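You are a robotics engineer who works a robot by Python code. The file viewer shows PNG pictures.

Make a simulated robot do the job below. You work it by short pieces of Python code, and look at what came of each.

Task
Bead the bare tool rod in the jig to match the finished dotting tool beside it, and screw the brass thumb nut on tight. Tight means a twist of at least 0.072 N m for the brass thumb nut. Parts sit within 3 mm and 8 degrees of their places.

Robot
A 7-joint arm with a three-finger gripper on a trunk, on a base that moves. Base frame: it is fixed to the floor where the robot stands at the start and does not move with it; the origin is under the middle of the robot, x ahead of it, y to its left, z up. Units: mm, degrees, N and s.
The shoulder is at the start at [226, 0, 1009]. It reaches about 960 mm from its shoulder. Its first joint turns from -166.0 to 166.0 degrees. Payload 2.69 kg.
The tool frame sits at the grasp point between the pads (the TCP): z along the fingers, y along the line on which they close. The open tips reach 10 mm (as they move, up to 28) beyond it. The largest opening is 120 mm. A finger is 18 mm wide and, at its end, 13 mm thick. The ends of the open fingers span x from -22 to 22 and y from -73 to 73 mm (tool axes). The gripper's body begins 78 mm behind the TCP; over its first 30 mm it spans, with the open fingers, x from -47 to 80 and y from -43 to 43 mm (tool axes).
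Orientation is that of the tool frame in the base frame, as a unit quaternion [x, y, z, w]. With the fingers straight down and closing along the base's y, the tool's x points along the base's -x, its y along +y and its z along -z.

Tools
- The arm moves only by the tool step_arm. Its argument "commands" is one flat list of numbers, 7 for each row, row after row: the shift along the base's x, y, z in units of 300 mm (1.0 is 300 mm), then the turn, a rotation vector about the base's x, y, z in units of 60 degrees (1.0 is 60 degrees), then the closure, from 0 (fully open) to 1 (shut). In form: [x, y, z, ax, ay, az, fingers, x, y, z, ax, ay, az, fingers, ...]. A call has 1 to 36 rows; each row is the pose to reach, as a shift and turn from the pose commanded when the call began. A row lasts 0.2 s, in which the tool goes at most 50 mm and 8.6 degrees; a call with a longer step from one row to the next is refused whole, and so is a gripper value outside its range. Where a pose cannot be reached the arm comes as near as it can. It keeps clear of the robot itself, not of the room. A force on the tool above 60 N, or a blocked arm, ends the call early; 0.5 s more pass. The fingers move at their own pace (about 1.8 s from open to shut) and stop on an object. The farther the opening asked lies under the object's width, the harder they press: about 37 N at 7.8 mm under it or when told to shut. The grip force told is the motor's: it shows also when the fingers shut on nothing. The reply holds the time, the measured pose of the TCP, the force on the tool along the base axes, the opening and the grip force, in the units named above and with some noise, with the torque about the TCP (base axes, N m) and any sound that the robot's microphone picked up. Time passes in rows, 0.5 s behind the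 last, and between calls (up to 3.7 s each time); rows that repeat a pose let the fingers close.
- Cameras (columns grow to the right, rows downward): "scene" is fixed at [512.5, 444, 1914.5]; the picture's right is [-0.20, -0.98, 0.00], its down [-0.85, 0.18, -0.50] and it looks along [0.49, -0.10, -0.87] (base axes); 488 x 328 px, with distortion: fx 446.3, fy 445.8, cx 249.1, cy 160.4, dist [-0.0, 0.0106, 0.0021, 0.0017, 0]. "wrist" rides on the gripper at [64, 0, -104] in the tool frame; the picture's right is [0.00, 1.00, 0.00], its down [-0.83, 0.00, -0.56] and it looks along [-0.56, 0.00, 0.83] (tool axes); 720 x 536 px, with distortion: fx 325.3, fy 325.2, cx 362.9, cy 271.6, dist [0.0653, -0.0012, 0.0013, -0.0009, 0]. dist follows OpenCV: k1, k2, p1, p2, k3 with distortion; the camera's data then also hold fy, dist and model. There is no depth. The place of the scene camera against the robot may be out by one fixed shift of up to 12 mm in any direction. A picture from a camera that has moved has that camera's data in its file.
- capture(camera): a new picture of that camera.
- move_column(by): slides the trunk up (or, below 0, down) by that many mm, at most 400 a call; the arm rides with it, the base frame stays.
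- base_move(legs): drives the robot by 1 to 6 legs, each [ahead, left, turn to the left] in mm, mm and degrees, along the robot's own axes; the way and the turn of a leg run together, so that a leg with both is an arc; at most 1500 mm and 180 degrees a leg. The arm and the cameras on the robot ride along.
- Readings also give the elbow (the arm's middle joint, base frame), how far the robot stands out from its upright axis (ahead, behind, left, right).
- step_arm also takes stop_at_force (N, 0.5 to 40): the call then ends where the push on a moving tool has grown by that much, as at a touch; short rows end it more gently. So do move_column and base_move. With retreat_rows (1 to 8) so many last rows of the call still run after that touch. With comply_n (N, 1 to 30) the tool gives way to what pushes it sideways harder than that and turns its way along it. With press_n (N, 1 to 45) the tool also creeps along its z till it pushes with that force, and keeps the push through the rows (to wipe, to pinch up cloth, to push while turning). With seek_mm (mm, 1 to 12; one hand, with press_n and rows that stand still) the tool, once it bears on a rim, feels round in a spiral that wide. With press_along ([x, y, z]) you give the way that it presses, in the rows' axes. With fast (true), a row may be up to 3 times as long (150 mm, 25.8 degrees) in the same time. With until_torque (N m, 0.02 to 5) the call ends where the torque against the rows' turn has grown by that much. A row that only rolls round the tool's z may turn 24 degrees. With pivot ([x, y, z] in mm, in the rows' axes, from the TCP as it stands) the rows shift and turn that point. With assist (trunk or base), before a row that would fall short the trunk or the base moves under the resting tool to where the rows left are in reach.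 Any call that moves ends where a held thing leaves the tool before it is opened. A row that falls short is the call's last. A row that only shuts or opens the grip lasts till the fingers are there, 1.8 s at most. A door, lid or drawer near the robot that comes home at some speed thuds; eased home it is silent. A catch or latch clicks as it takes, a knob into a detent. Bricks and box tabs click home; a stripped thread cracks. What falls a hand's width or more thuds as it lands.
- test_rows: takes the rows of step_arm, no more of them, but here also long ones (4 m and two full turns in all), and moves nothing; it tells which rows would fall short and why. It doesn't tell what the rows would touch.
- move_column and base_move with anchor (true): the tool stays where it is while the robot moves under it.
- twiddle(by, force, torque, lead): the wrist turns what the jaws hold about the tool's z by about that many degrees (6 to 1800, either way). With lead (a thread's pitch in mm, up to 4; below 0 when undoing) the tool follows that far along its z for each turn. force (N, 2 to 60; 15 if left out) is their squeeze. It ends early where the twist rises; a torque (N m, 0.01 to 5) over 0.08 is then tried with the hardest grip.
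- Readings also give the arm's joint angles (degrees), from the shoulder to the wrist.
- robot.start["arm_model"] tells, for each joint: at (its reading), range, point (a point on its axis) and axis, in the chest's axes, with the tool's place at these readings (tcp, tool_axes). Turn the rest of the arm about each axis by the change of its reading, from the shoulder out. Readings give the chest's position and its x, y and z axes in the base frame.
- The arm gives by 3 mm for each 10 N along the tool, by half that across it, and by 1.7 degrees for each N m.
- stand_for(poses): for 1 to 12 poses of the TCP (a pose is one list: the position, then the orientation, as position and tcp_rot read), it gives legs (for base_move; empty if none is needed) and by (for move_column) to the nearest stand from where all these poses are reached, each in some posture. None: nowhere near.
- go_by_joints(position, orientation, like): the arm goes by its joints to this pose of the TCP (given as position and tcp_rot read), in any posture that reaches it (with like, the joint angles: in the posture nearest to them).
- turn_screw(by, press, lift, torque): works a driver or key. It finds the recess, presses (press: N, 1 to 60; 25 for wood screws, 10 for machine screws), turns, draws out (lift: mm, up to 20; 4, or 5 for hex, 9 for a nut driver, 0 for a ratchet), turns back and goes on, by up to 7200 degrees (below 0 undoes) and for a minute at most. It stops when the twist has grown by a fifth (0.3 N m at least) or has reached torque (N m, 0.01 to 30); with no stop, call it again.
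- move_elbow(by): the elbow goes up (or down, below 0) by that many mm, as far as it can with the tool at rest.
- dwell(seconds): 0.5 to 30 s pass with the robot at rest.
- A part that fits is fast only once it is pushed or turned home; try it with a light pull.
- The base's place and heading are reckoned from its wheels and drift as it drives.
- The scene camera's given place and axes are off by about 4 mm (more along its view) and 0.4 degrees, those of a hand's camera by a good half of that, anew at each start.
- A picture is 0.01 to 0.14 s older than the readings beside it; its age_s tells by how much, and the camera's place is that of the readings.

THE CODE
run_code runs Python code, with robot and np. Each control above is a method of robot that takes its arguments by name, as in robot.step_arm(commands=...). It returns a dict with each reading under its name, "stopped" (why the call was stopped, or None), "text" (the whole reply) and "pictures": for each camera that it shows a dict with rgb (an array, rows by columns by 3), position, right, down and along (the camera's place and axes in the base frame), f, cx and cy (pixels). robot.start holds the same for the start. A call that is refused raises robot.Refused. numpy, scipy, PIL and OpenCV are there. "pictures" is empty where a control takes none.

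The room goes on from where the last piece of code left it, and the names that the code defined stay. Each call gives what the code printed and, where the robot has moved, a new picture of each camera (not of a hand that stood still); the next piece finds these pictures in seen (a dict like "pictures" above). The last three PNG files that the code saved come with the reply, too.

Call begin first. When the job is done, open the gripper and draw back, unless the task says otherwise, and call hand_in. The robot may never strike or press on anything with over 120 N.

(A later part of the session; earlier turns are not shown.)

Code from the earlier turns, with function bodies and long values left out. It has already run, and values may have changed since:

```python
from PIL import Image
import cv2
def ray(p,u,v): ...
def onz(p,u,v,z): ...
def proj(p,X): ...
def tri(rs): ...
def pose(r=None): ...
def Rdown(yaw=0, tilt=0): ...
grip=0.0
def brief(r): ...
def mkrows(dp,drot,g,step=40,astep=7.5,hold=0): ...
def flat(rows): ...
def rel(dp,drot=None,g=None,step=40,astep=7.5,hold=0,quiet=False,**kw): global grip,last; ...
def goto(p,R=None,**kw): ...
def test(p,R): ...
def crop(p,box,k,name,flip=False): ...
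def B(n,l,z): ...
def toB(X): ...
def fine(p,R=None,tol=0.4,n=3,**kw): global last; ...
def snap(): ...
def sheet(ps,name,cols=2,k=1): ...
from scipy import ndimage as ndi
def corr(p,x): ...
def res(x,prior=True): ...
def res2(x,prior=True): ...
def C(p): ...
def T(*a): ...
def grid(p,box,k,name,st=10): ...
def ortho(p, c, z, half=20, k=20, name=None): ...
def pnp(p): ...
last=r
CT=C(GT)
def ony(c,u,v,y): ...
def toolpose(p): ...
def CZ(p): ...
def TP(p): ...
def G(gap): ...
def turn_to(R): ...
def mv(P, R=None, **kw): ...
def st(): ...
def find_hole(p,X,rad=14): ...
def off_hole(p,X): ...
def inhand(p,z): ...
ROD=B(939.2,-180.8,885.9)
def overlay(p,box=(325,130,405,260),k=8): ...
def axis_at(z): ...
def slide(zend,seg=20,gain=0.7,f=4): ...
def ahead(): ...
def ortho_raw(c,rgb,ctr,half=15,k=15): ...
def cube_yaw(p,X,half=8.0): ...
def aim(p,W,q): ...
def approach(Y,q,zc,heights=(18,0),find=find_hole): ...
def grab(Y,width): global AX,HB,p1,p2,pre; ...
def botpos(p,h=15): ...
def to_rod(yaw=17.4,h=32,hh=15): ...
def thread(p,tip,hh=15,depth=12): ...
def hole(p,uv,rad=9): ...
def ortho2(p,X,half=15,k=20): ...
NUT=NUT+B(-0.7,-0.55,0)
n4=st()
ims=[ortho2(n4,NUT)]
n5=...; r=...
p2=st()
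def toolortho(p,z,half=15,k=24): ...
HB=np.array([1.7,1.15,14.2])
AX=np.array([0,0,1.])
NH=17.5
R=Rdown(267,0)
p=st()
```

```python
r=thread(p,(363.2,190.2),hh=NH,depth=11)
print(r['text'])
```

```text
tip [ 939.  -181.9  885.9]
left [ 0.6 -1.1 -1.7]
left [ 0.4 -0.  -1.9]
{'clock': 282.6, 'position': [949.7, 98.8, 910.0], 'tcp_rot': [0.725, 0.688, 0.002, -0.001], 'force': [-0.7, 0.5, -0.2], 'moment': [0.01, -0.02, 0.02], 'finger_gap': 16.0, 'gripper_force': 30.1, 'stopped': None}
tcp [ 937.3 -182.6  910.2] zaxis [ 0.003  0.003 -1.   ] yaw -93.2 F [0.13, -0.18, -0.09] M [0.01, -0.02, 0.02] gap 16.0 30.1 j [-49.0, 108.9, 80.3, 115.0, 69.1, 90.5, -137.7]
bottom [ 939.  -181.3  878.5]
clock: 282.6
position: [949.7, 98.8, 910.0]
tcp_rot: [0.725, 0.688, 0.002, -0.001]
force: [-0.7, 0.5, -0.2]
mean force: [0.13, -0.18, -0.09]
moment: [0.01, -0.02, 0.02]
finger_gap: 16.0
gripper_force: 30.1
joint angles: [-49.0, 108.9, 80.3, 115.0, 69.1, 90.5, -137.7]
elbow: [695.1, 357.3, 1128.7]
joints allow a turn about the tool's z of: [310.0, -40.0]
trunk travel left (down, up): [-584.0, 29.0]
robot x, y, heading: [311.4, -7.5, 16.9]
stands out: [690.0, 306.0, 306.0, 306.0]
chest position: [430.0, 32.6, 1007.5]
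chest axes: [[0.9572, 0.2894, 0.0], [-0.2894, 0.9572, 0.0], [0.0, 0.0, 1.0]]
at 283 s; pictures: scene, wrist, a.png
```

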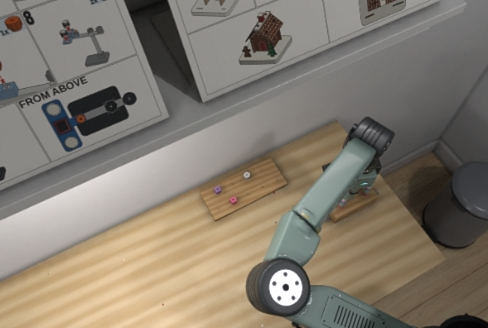

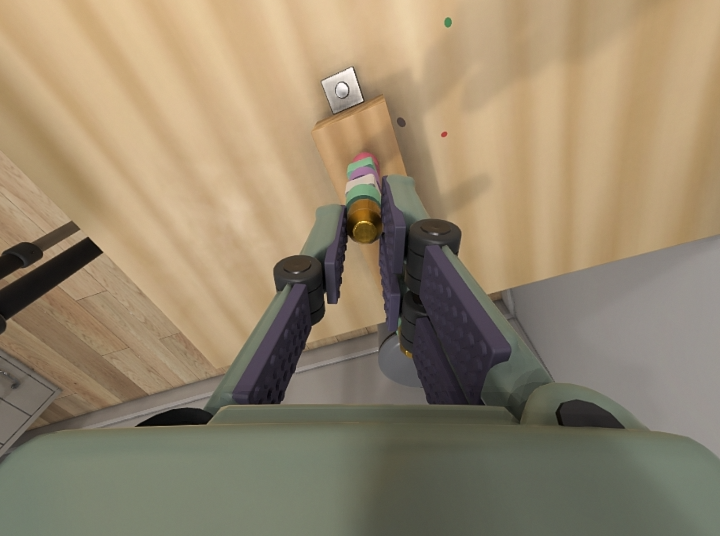

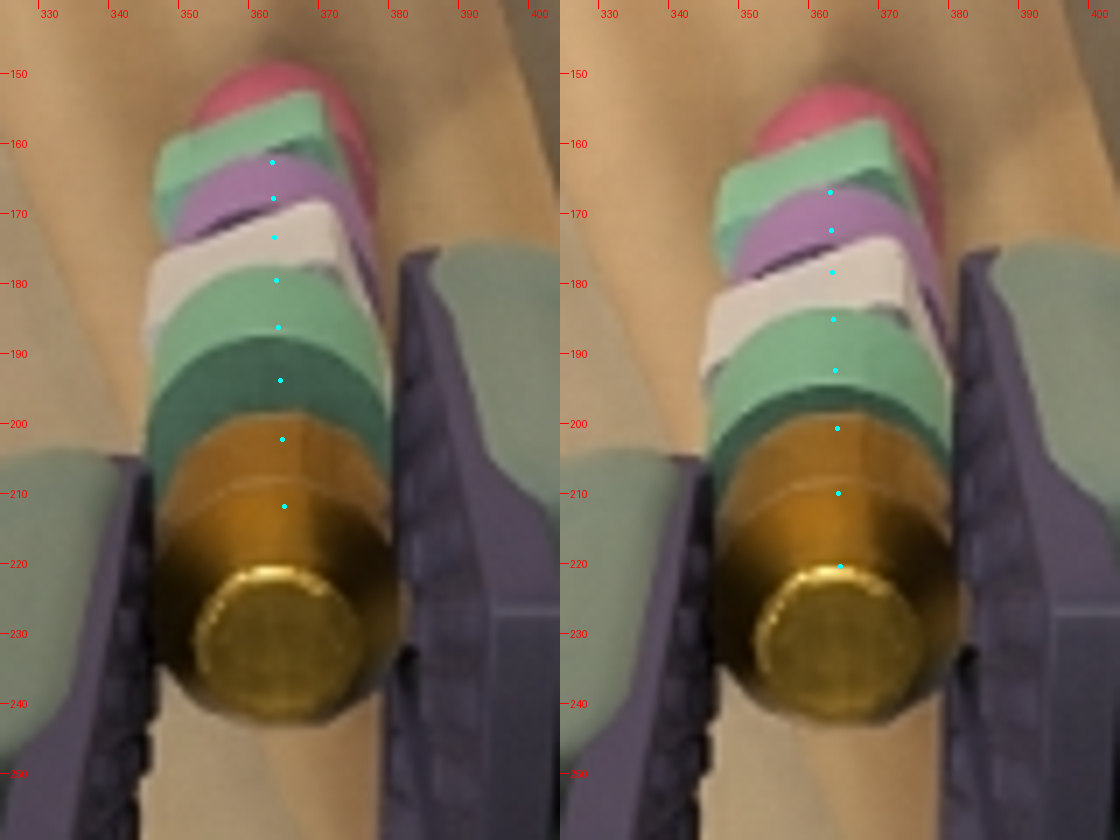

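```python
r=rel([0,0,-3.5],step=0.35,stop_at_force=2.5,hold=3);print(r['text'])
p=st();print('bottom',toB(botpos(p,NH)).round(1))
grid(p,(325,150,405,250),9,'a.png')
```

```text
{'clock': 283.9, 'position': [949.6, 98.8, 910.0], 'tcp_rot': [0.725, 0.688, 0.002, -0.001], 'force': [-0.5, 0.5, 0.4], 'moment': [-0.07, 0.0, -0.06], 'finger_gap': 16.0, 'gripper_force': 30.8, 'stopped': "stopped in row 4: the force on the tool changed by as much as was asked; the commanded pose now lies on the row's line, as far along as the tool got"}
clock: 283.9
position: [949.6, 98.8, 910.0]
tcp_rot: [0.725, 0.688, 0.002, -0.001]
force: [-0.5, 0.5, 0.4]
moment: [-0.07, 0.0, -0.06]
finger_gap: 16.0
gripper_force: 30.8
joint angles: [-49.1, 108.9, 80.3, 115.0, 69.1, 90.5, -137.7]
elbow: [695.1, 357.3, 1128.7]
joints allow a turn about the tool's z of: [310.0, -40.0]
trunk travel left (down, up): [-585.0, 29.0]
robot x, y, heading: [311.4, -7.5, 16.9]
stands out: [690.0, 306.0, 306.0, 306.0]
chest position: [429.9, 32.6, 1007.5]
chest axes: [[0.9572, 0.2894, 0.0], [-0.2894, 0.9572, 0.0], [0.0, 0.0, 1.0]]
stopped in row 4: the force on the tool changed by as much as was asked; the commanded pose now lies on the row's line, as far along as the tool got
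tcp [ 937.2 -182.6  910.1] zaxis [ 0.003  0.003 -1.   ] yaw -93.2 F [-0.5, 0.5, 0.4] M [-0.07, 0.0, -0.06] gap 16.0 30.8 j [-49.1, 108.9, 80.3, 115.0, 69.1, 90.5, -137.7]
bottom [ 938.9 -181.3  878.5]
at 284 s; pictures: scene, wrist, a.png
```

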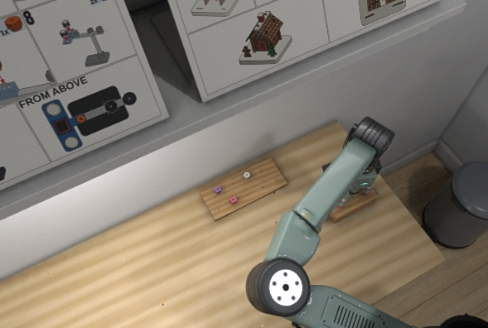

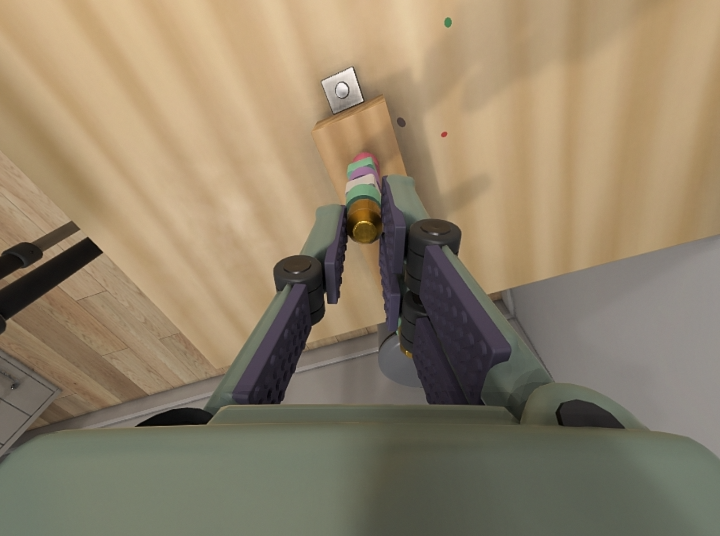

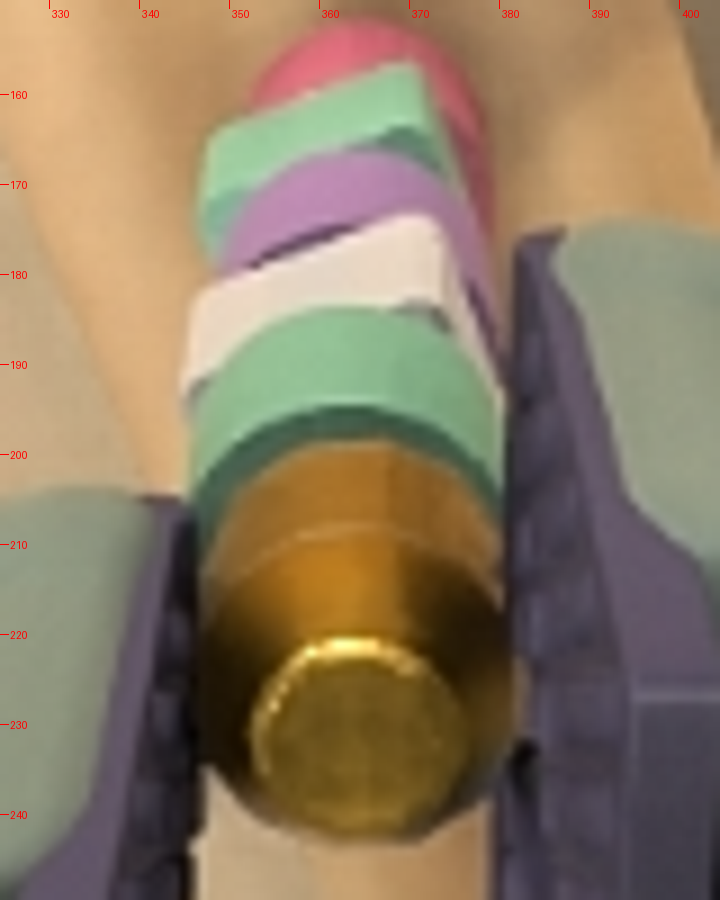

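```python
def spin(deg,press=3,tq=0.1,step=8):
    global last
    P,R=TP(snap());n=int(np.ceil(abs(deg)/step))
    rows=[[0,0,0]+list(R[:,2]*deg*(i/n)/60)+[grip] for i in range(1,n+1)]
    rows+= [rows[-1]]*3
    kw=dict(pivot=[float(x) for x in R@np.array([1.3,0.6,0])],until_torque=tq)
    if press: kw['press_n']=press
    last=robot.step_arm(commands=flat(rows),**kw);print(last['text'].split('\n')[-1] if last['stopped'] else 'ok')
    p=st();print('bottom',toB(botpos(p,NH)).round(1));return p
ps=[p]
ps.append(spin(150))
if not last['stopped']: ps.append(spin(145))
sheet([np.array(grid(q_,(325,150,405,250),7,None)) for q_ in ps],'a.png',3)
print(last['text'])
```

```text
ok
tcp [ 940.3 -181.8  910.4] zaxis [ 0.006  0.009 -1.   ] yaw -242.9 F [0.29, 0.25, 2.38] M [-0.02, -0.05, 0.0] gap 16.0 30.7 j [-45.8, 95.6, 72.3, 114.8, 77.6, 103.8, 8.4]
bottom [ 939.6 -183.4  878.7]
ok
tcp [ 938.2 -183.6  909.5] zaxis [ 0.007  0.009 -1.   ] yaw -28.2 F [-0.72, -1.07, 2.21] M [-0.2, 0.06, 0.0] gap 16.0 30.5 j [-42.7, 88.3, 67.5, 114.8, 82.4, 111.5, 152.0]
bottom [ 938.  -181.4  877.8]
clock: 293.1
position: [952.3, 98.5, 909.4]
tcp_rot: [0.244, 0.97, 0.006, 0.001]
force: [0.4, -1.7, 2.8]
mean force: [-0.72, -1.07, 2.21]
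moment: [-0.2, 0.06, 0.0]
finger_gap: 16.0
gripper_force: 30.5
joint angles: [-42.7, 88.3, 67.5, 114.8, 82.4, 111.5, 152.0]
elbow: [737.3, 355.0, 1010.2]
joints allow a turn about the tool's z of: [20.0, -330.0]
trunk travel left (down, up): [-585.0, 29.0]
robot x, y, heading: [311.4, -7.6, 16.9]
stands out: [691.0, 306.0, 306.0, 306.0]
chest position: [429.8, 32.5, 1007.6]
chest axes: [[0.9572, 0.2894, 0.0002], [-0.2894, 0.9572, 0.0], [-0.0002, -0.0001, 1.0]]
at 293 s; pictures: scene, wrist, a.png
```

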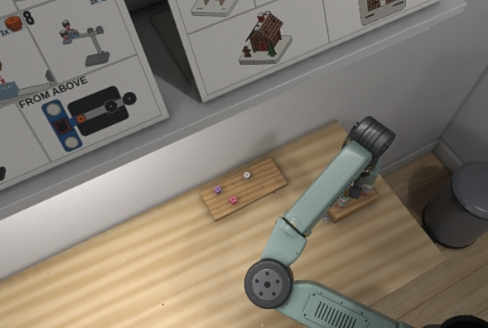

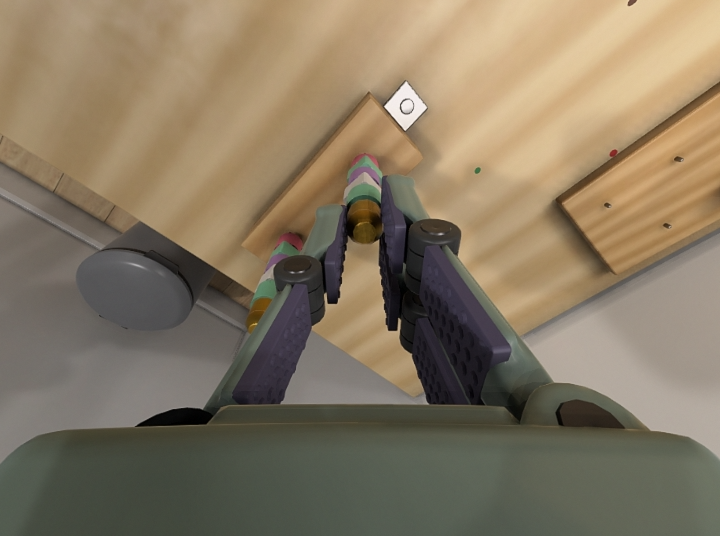

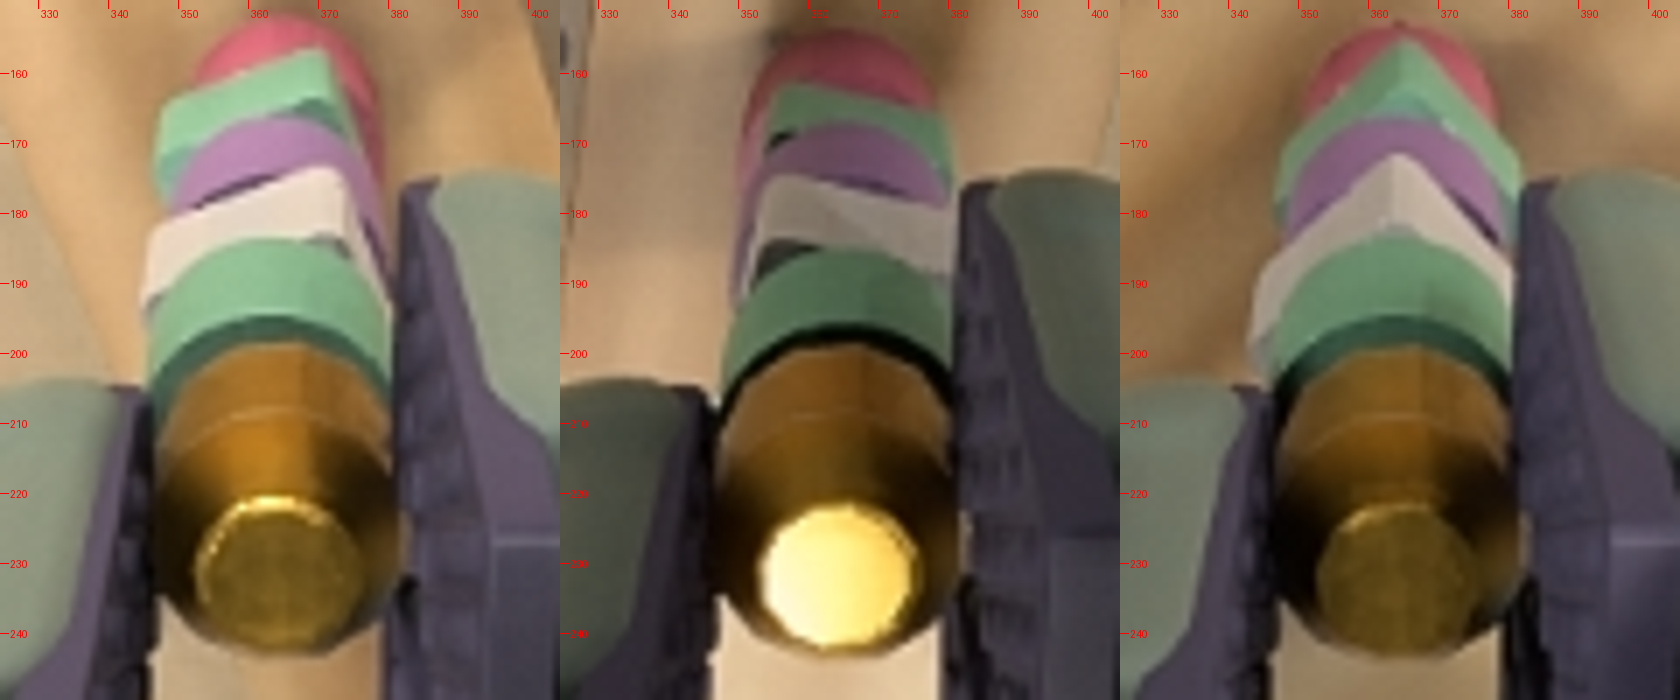

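```python
rel([0,0,0],g=G(27),hold=3,quiet=True)
p=st()
rel([0,0,25],hold=1,quiet=True,step=8)
mv(ROD+[0,0,50],Rdown(107,0),hold=3);a1=st()
mv(ROD+[0,0,50],Rdown(17,0),hold=3);a2=st()
NT=ROD.copy();NT[2]=895.5
sheet([ortho2(a1,NT),ortho2(a2,NT)],'a.png')
grid(a2,(170,90,450,260),5,'b.png')
```

```text
tcp [ 940.7 -183.3  909.4] zaxis [ 0.007  0.007 -1.   ] yaw -28.2 F [-0.24, 0.02, 0.25] M [-0.02, 0.0, 0.03] gap 27.0 0.2 j [-42.9, 88.2, 67.5, 114.8, 82.5, 111.4, 152.1]
tcp [ 940.8 -181.4  935.9] zaxis [-0.006 -0.001 -1.   ] yaw -252.7 F [-0.19, 0.22, 0.49] M [0.01, -0.04, 0.01] gap 27.0 0.1 j [-49.3, 110.9, 78.3, 112.5, 65.9, 92.4, 23.6]
tcp [ 937.6 -180.7  936.2] zaxis [ 0.    -0.004 -1.   ] yaw 16.9 F [0.52, 0.02, 0.12] M [-0.02, -0.01, 0.02] gap 27.0 0.1 j [-47.3, 102.0, 72.6, 113.3, 71.9, 100.6, 110.4]
at 304 s; pictures: scene, wrist, a.png, b.png
```

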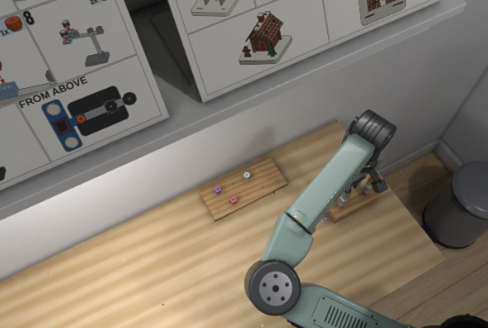

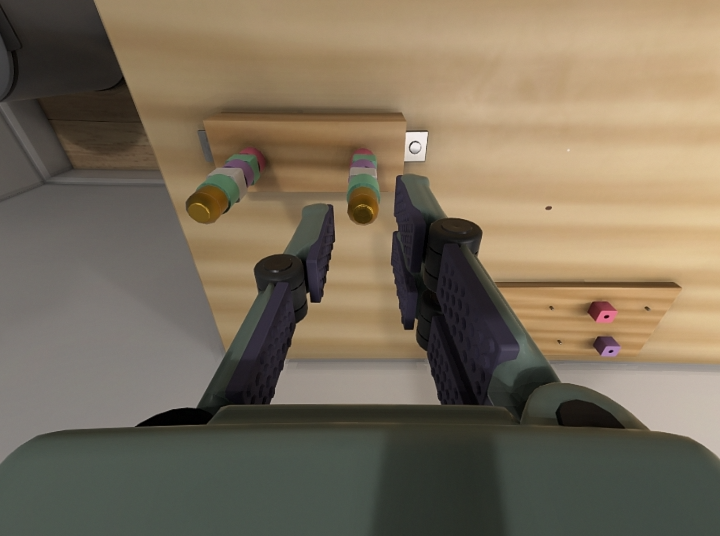

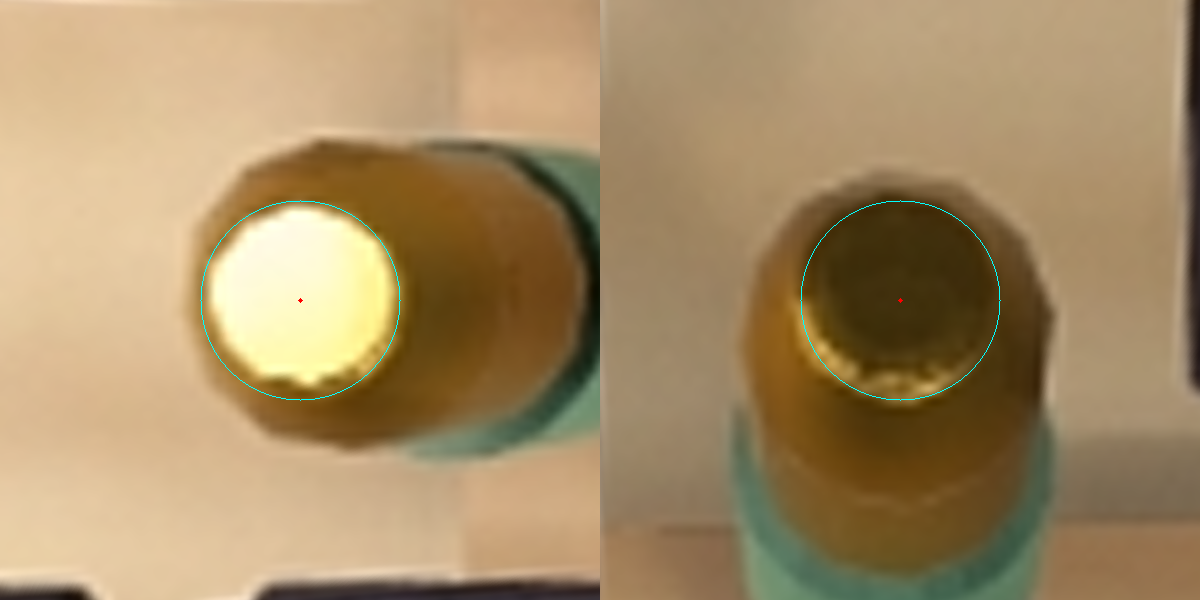

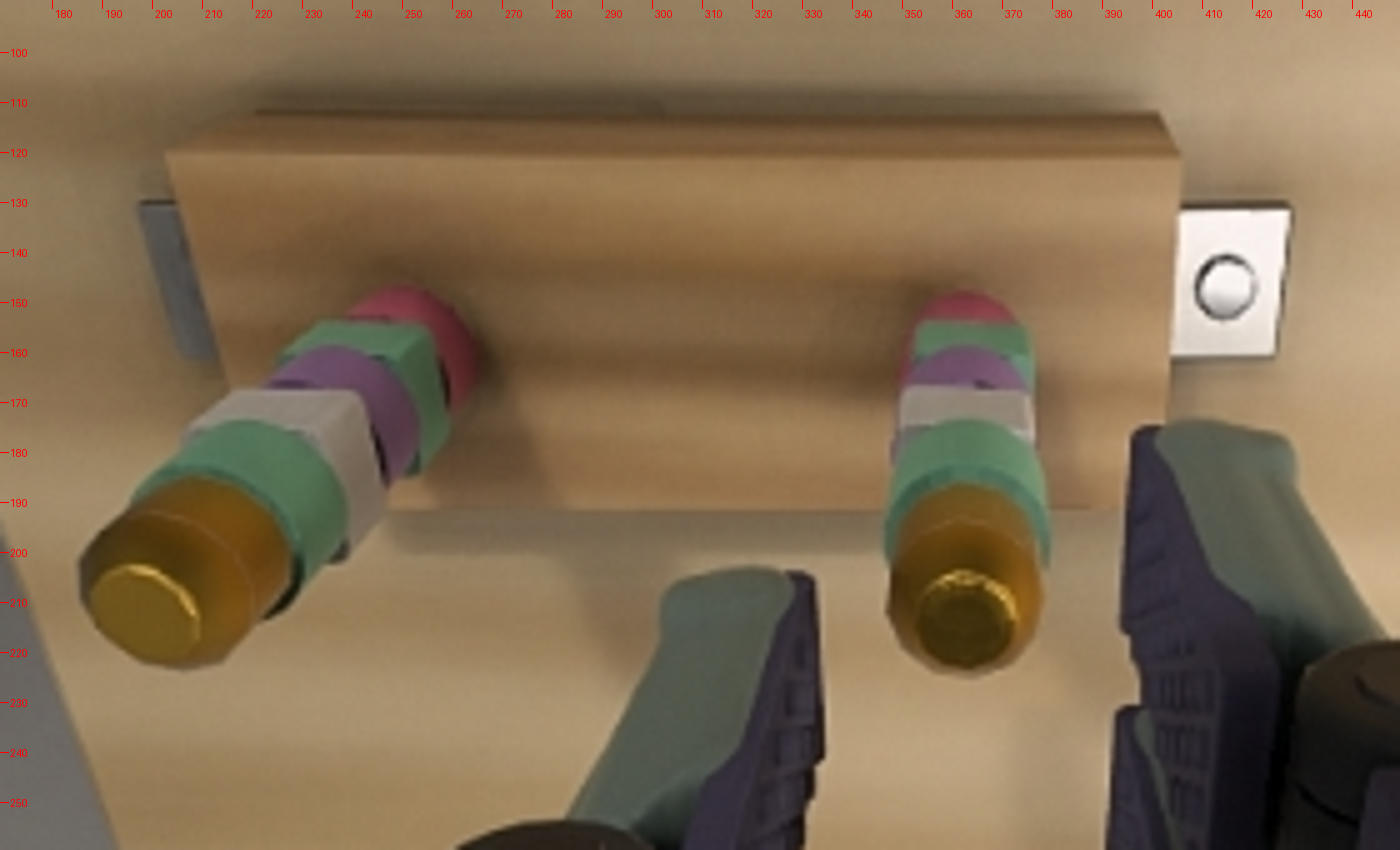

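```python
NT=B(939.4,-180.8,895.6)
Rg=Rdown(107,0)
mv(ROD+[0,0,45],Rg,hold=3)
tgt=NT-Rg.apply([0.5,0.7,14.7])
mv(tgt,Rg,hold=3,step=3,stop_at_force=4)
p=st();t=TP(p)[1].T@(NT-TP(p)[0]);print(t)
if np.hypot(t[0]-.5,t[1]-.7)>0.9:
    mv(tgt,hold=3);p=st();t=TP(p)[1].T@(NT-TP(p)[0]);print(t)
sheet([toolortho(p,t[2])],'a.png')
```

```text
tcp [ 939.7 -180.5  910. ] zaxis [ 0.005 -0.001 -1.   ] yaw -253.1 F [-0.23, 0.27, -0.13] M [0.0, -0.01, 0.03] gap 27.0 0.1 j [-49.7, 109.5, 80.7, 114.9, 68.7, 89.8, 23.1]
[ 0.33737274  0.32788859 14.39977117]
at 309 s; pictures: scene, wrist, a.png
```

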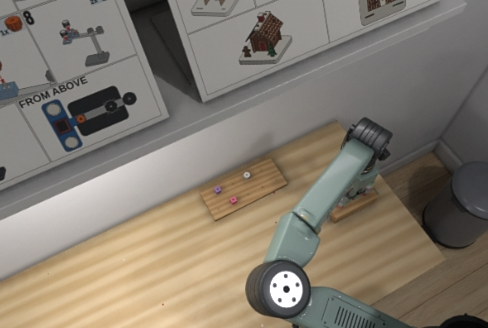

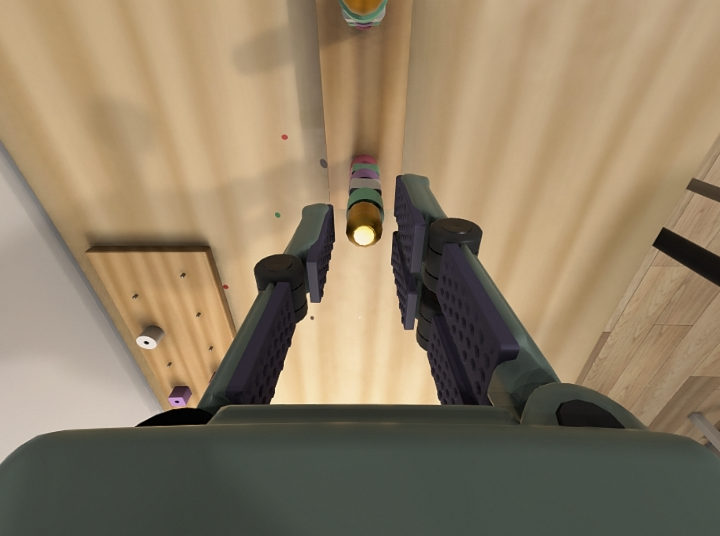

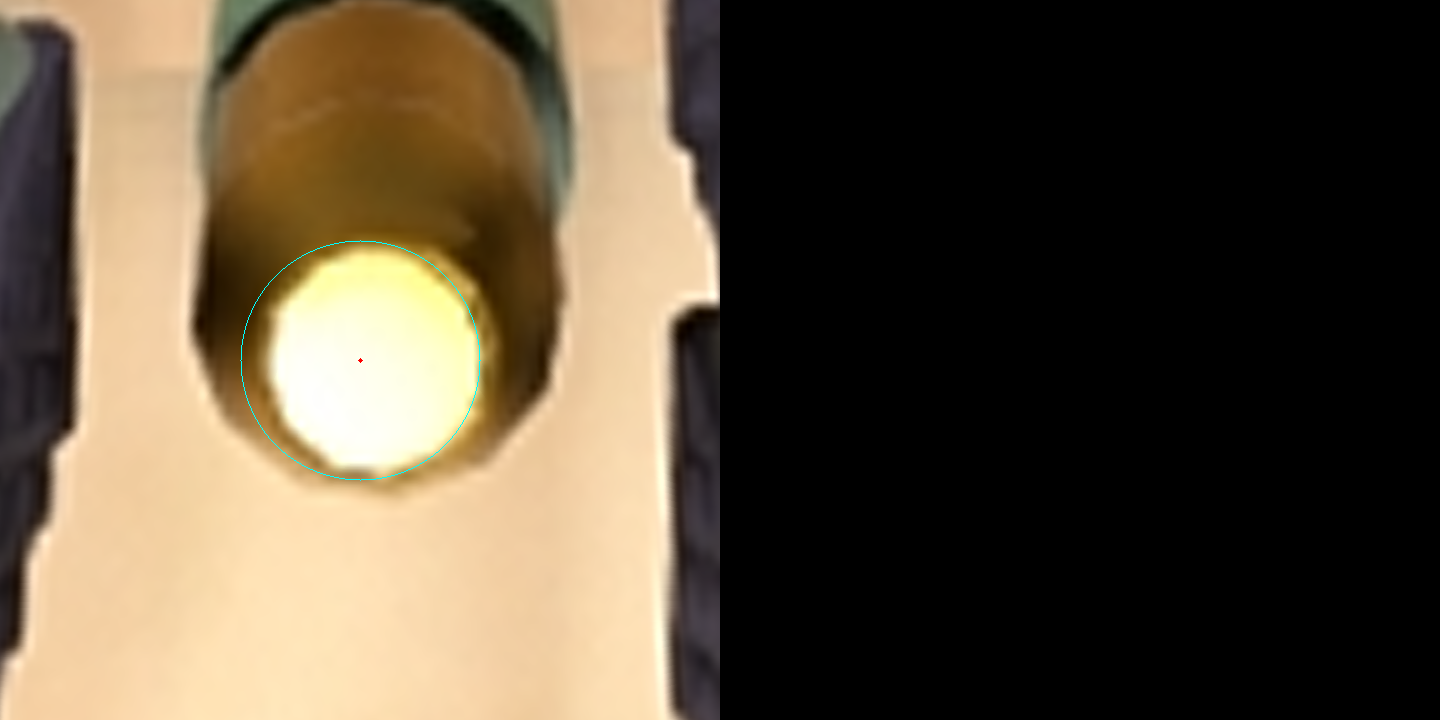

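```python
last=robot.twiddle(by=720,force=15,torque=0.10,lead=0.7);print(last['text'])
p=st();grid(p,(325,140,405,255),8,'a.png')
```

```text
clock: 353.8
position: [950.5, 101.5, 908.2]
tcp_rot: [0.804, -0.595, 0.003, -0.005]
force: [-0.5, -0.8, 1.3]
mean force: [0.06, 0.06, -0.05]
moment: [0.02, 0.03, -0.02]
finger_gap: 23.1
gripper_force: 0.0
joint angles: [-49.5, 107.8, 79.6, 115.4, 70.1, 91.1, 22.2]
elbow: [699.1, 357.4, 1120.7]
trunk travel left (down, up): [-584.0, 29.0]
robot x, y, heading: [311.4, -7.5, 16.9]
stands out: [689.0, 306.0, 306.0, 306.0]
chest position: [430.6, 33.0, 1006.7]
chest axes: [[0.9572, 0.2894, 0.0], [-0.2894, 0.9572, 0.0], [0.0, 0.0, 1.0]]
fingers rolled: 720.0
strokes: 6
tcp [ 939.6 -180.2  908.8] zaxis [ 0.015  0.001 -1.   ] yaw -253.1 F [0.06, 0.06, -0.05] M [0.02, 0.03, -0.02] gap 23.1 0.0 j [-49.5, 107.8, 79.6, 115.4, 70.1, 91.1, 22.2]
at 354 s; pictures: scene, wrist, a.png
```

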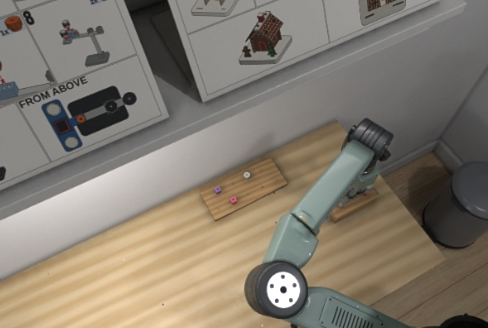

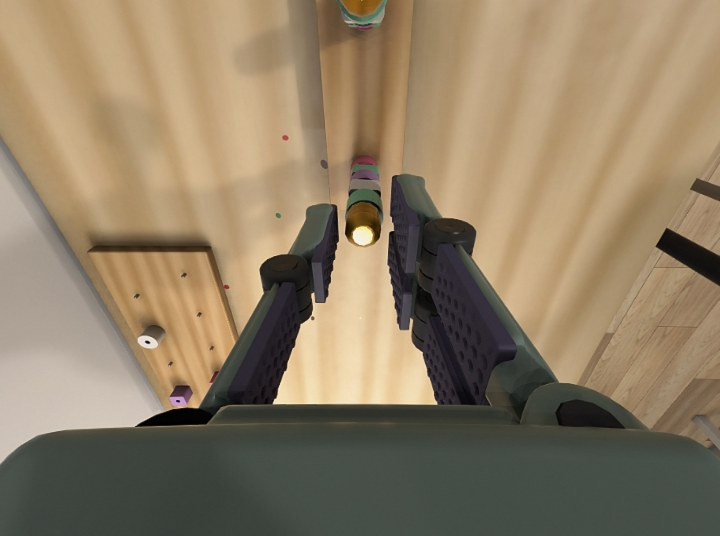

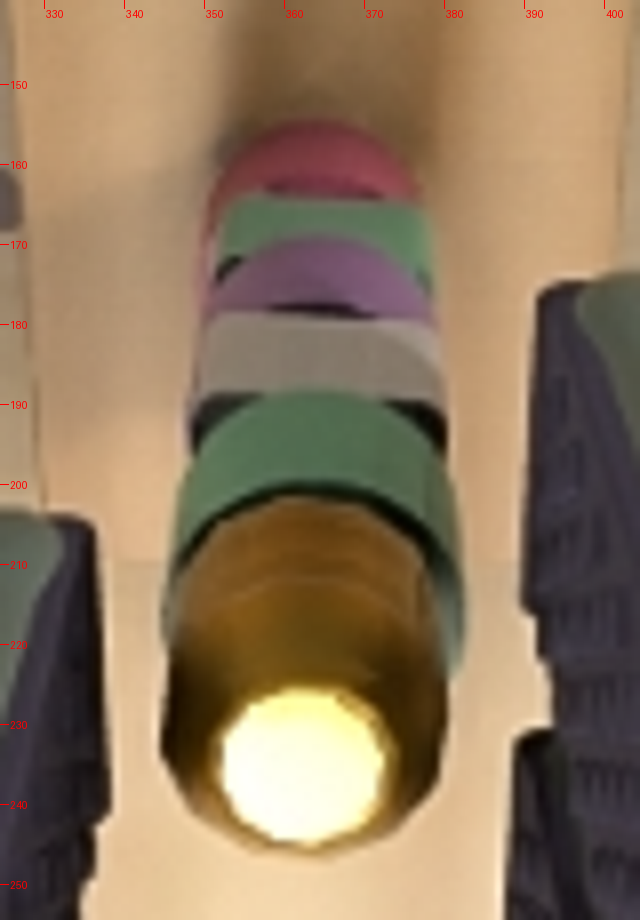

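```python
NT=B(939.4,-180.8,894.3)
mv(NT-Rg.apply([0.5,0.7,15.0]),Rg,hold=3);p=st()
last=robot.twiddle(by=540,force=15,torque=0.10,lead=0.7);print(last['text'])
p=st();grid(p,(325,140,405,255),8,'a.png')
```

```text
tcp [ 939.8 -181.3  908.4] zaxis [-0.005 -0.004 -1.   ] yaw -253.2 F [0.01, 0.22, -0.18] M [0.0, -0.02, 0.02] gap 27.2 0.1 j [-49.3, 107.5, 79.7, 114.6, 69.4, 91.5, 22.7]
clock: 388.5
position: [951.6, 101.1, 907.4]
tcp_rot: [-0.486, 0.874, -0.001, -0.003]
force: [0.8, 0.3, 0.2]
mean force: [-0.1, -0.09, -0.21]
moment: [0.01, 0.03, -0.02]
finger_gap: 23.7
gripper_force: 0.1
joint angles: [-47.9, 101.6, 76.4, 114.5, 73.3, 97.2, 69.6]
elbow: [706.6, 362.8, 1087.7]
trunk travel left (down, up): [-584.0, 29.0]
robot x, y, heading: [311.4, -7.5, 16.9]
stands out: [693.0, 306.0, 306.0, 306.0]
chest position: [430.6, 33.0, 1006.7]
chest axes: [[0.9572, 0.2894, 0.0], [-0.2894, 0.9572, 0.0], [0.0, 0.0, 1.0]]
fingers rolled: 405.0
strokes: 5
stopped: the twist at the wrist rose to the torque asked for
tcp [ 940.5 -181.7  907.3] zaxis [-0.004 -0.005 -1.   ] yaw 58.2 F [-0.1, -0.09, -0.21] M [0.01, 0.03, -0.02] gap 23.7 0.1 j [-47.9, 101.6, 76.4, 114.5, 73.3, 97.2, 69.6]
at 389 s; pictures: scene, wrist, a.png
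```

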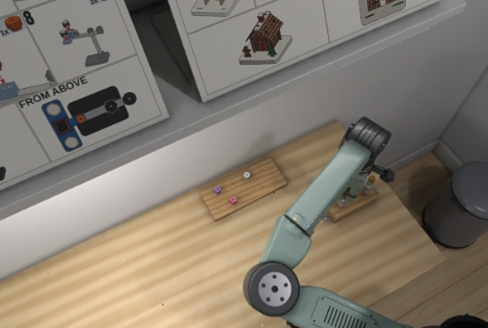

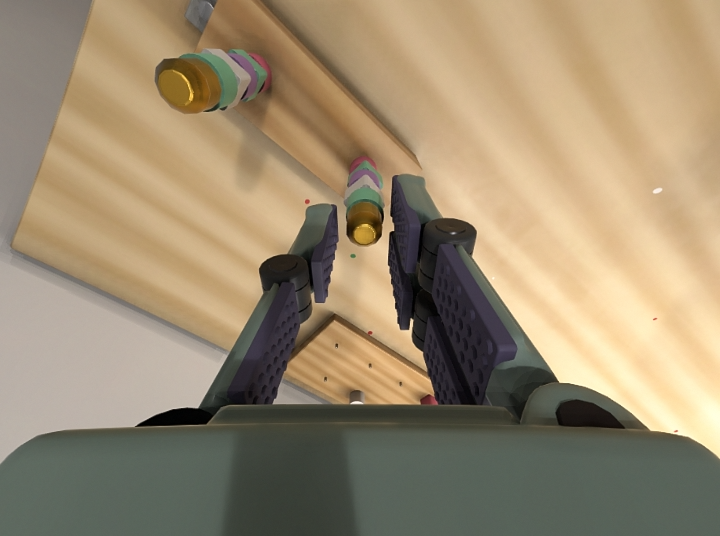

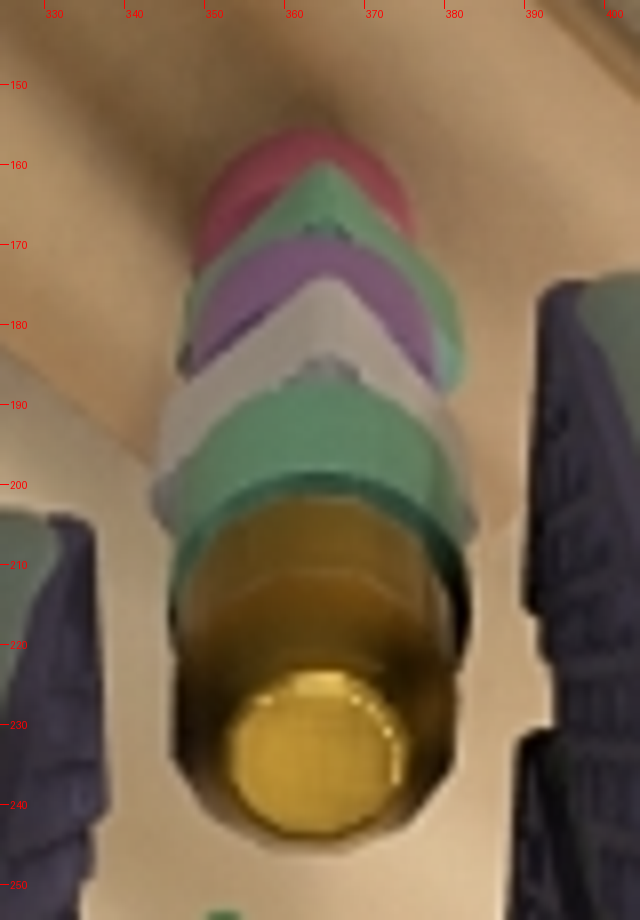

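```python
rel([0,0,0],g=G(28),hold=2,quiet=True)
rel([0,0,45],step=10,hold=1,quiet=True)
mv(B(939,-221,955),Rdown(17.4,0),g=G(120),hold=6);top1=st()
mv(B(865,-221,955),Rdown(17.4,22),hold=0)
mv(B(880,-221,895),Rdown(17.4,30),hold=4)
side1=st();crop(side1,(260,130,470,340),5,'a.png',True)
grid(top1,(260,100,460,230),7,'b.png')
```

```text
tcp [ 937.6 -221.2  955. ] zaxis [-0.005 -0.    -1.   ] yaw 17.5 F [0.07, -0.14, -0.13] M [-0.02, 0.0, 0.02] gap 120.1 0.1 j [-40.8, 103.8, 71.9, 109.7, 70.3, 101.8, 106.2]
tcp [ 880.1 -221.7  895.4] zaxis [ 0.494  0.004 -0.87 ] yaw 17.4 F [0.34, -0.24, -0.56] M [0.0, -0.02, -0.04] gap 120.1 0.0 j [-48.9, 106.6, 75.2, 144.1, 97.7, 89.1, 81.4]
at 396 s; pictures: scene, wrist, a.png, b.png
```

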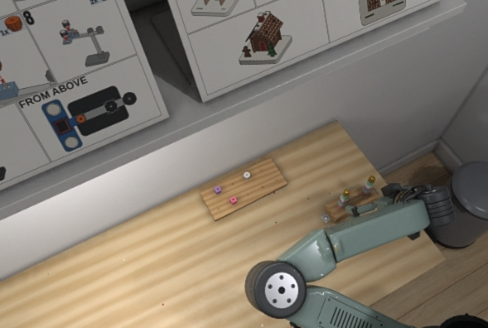

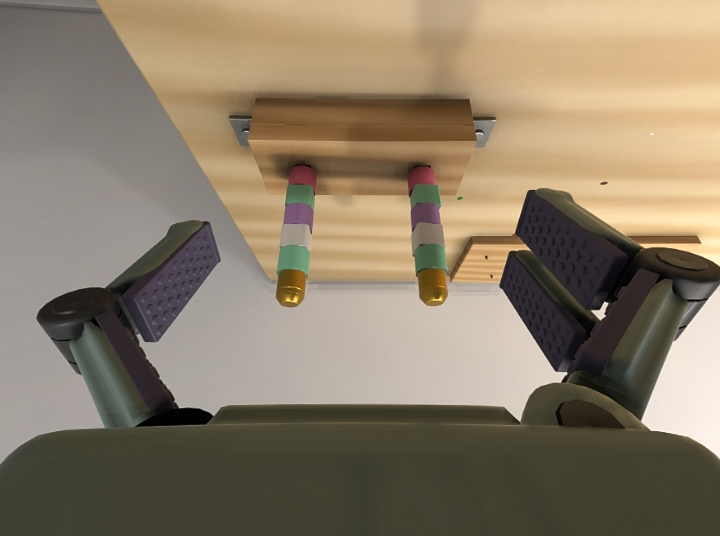

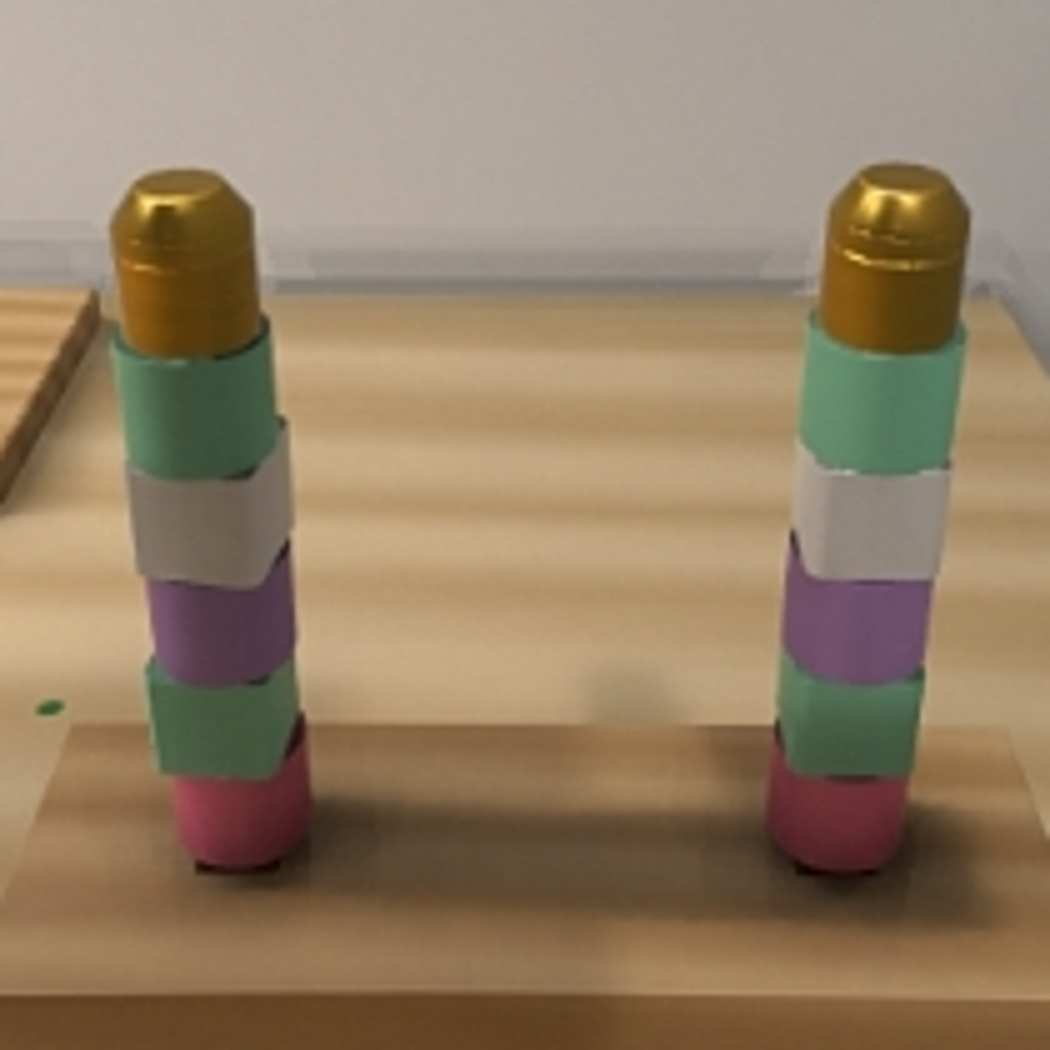

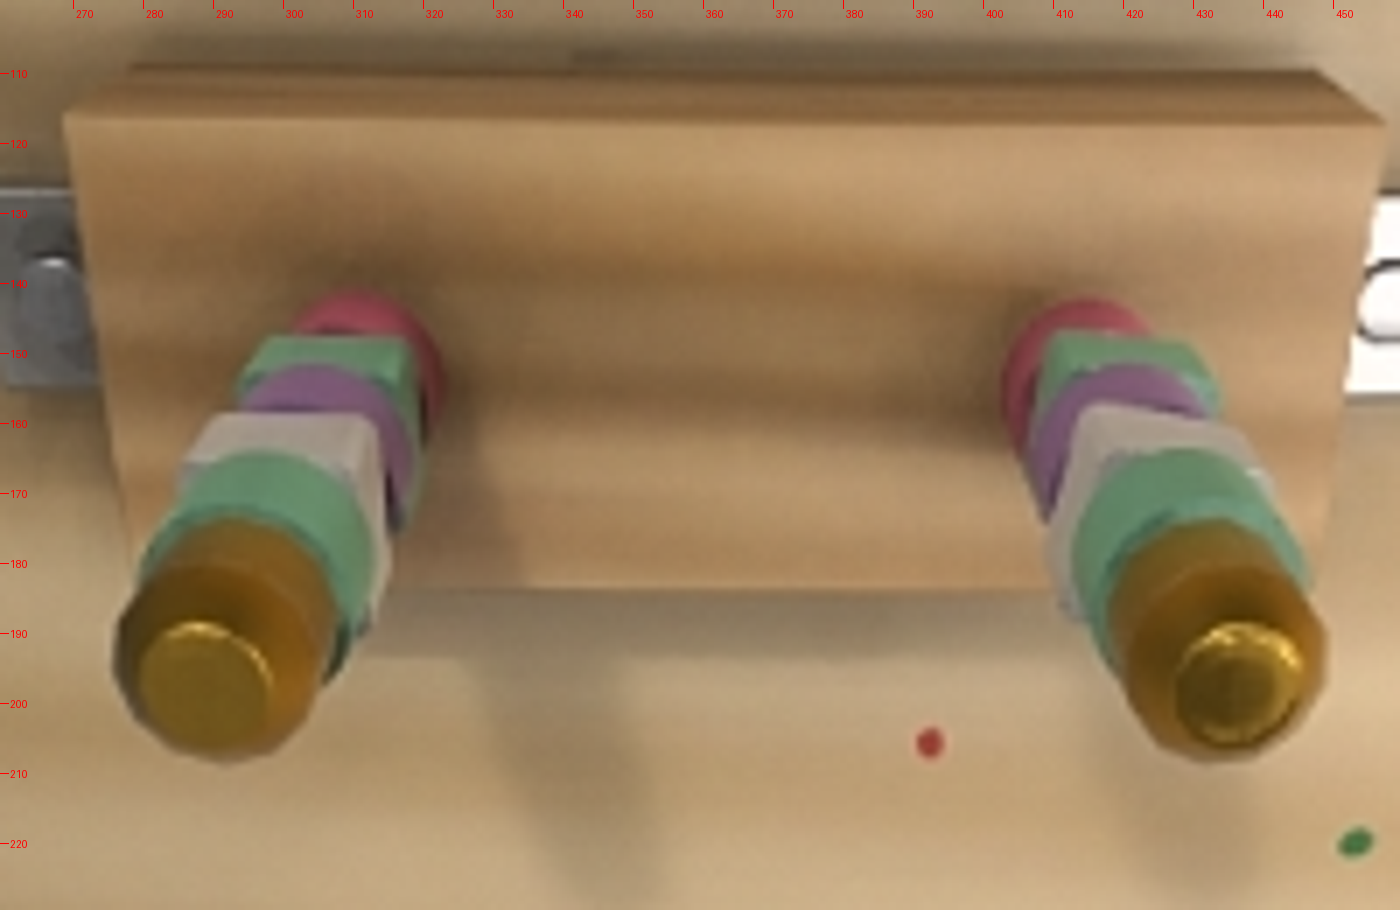

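```python
def edge_yaw(p,ctr,z,half=8.0,show=None):
    # direction of the near edge (toward -n) of a cube at height z, from its colour step
    k=20;X=ctr.copy();X[2]=z
    im=ortho_raw(CZ(p),p['rgb'],X,15,k).astype(np.float32)
    g=cv2.GaussianBlur(im,(0,0),3);gx=cv2.Sobel(g,-1,1,0);gy=cv2.Sobel(g,-1,0,1)
    best=[]
    for a in np.arange(-20,20,0.25):
        th=np.radians(a+180);nx,ny=-np.sin(th),-np.cos(th);tx,ty=ny,-nx
        for h in np.arange(half-1.5,half+1.6,0.1):
            t=np.linspace(-5.5,5.5,23);xs=15*k-.5+(h*nx+t*tx)*k;ys=15*k-.5+(h*ny+t*ty)*k
            v=np.stack([ndi.map_coordinates(gx[...,c],[ys,xs],order=1)*nx+ndi.map_coordinates(gy[...,c],[ys,xs],order=1)*ny for c in range(3)],1)
            best.append((np.sqrt(np.linalg.norm(v,axis=1)).mean(),a,h))
    sc,a,h=max(best);im=im.astype(np.uint8).copy()
    th=np.radians(a+180);nx,ny=-np.sin(th),-np.cos(th);tx,ty=ny,-nx
    for t in (-9,-7,7,9): cv2.circle(im,(int(15*k+(h*nx+t*tx)*k),int(15*k+(h*ny+t*ty)*k)),3,(255,0,0),-1)
    return a,im
FIN=B(939.3,-261,0)
def cubes(p):
    out=[];ims=[]
    for c in (ROD,FIN):
        for z in (846.7,816.9):
            a,im=edge_yaw(p,c,z);out.append(a);ims.append(im)
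    print('mine white, green; sample white, green:',out);return ims
ims=cubes(top1)+cubes(side1);sheet(ims,'a.png',4,0.6)
def mom(n=14):
    global last
    M=[];F=[]
    for i in range(n):
        last=robot.dwell(seconds=0.5);M.append(last['moment']);F.append(last['mean force'])
    return np.mean(M,0).round(3),np.std(M,0).round(3),np.mean(F,0).round(1)
mv(B(870,-200,960),Rdown(17.4,15),g=G(27),hold=0)
NT=B(939.3,-180.8,894.3);Rg=Rdown(17.4,0)
mv(NT+[0,0,55],Rg,hold=3)
mv(NT+[0,0,38],Rg,hold=3)
mv(NT-Rg.apply([0.5,0.7,14.7]),Rg,hold=3,step=3,stop_at_force=4)
p=st();t=TP(p)[1].T@(NT-TP(p)[0]);print(t);sheet([toolortho(p,t[2])],'b.png',1)
print('free',mom())
```

```text
mine white, green; sample white, green: [np.float64(-9.75), np.float64(-6.75), np.float64(1.25), np.float64(1.25)]
mine white, green; sample white, green: [np.float64(-11.75), np.float64(-4.0), np.float64(1.25), np.float64(4.5)]
tcp [ 939.4 -182.5  907.2] zaxis [-0.006  0.005 -1.   ] yaw 17.5 F [0.17, -0.26, 0.1] M [0.03, -0.03, 0.0] gap 26.3 0.1 j [-47.4, 100.8, 76.0, 114.7, 74.1, 98.2, 109.6]
[-0.02555843  1.61941096 12.92174249]
free (array([-0.003,  0.009,  0.006]), array([0.021, 0.014, 0.019]), array([ 0. , -0. ,  0.1]))
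at 409 s; pictures: scene, wrist, a.png, b.png
```

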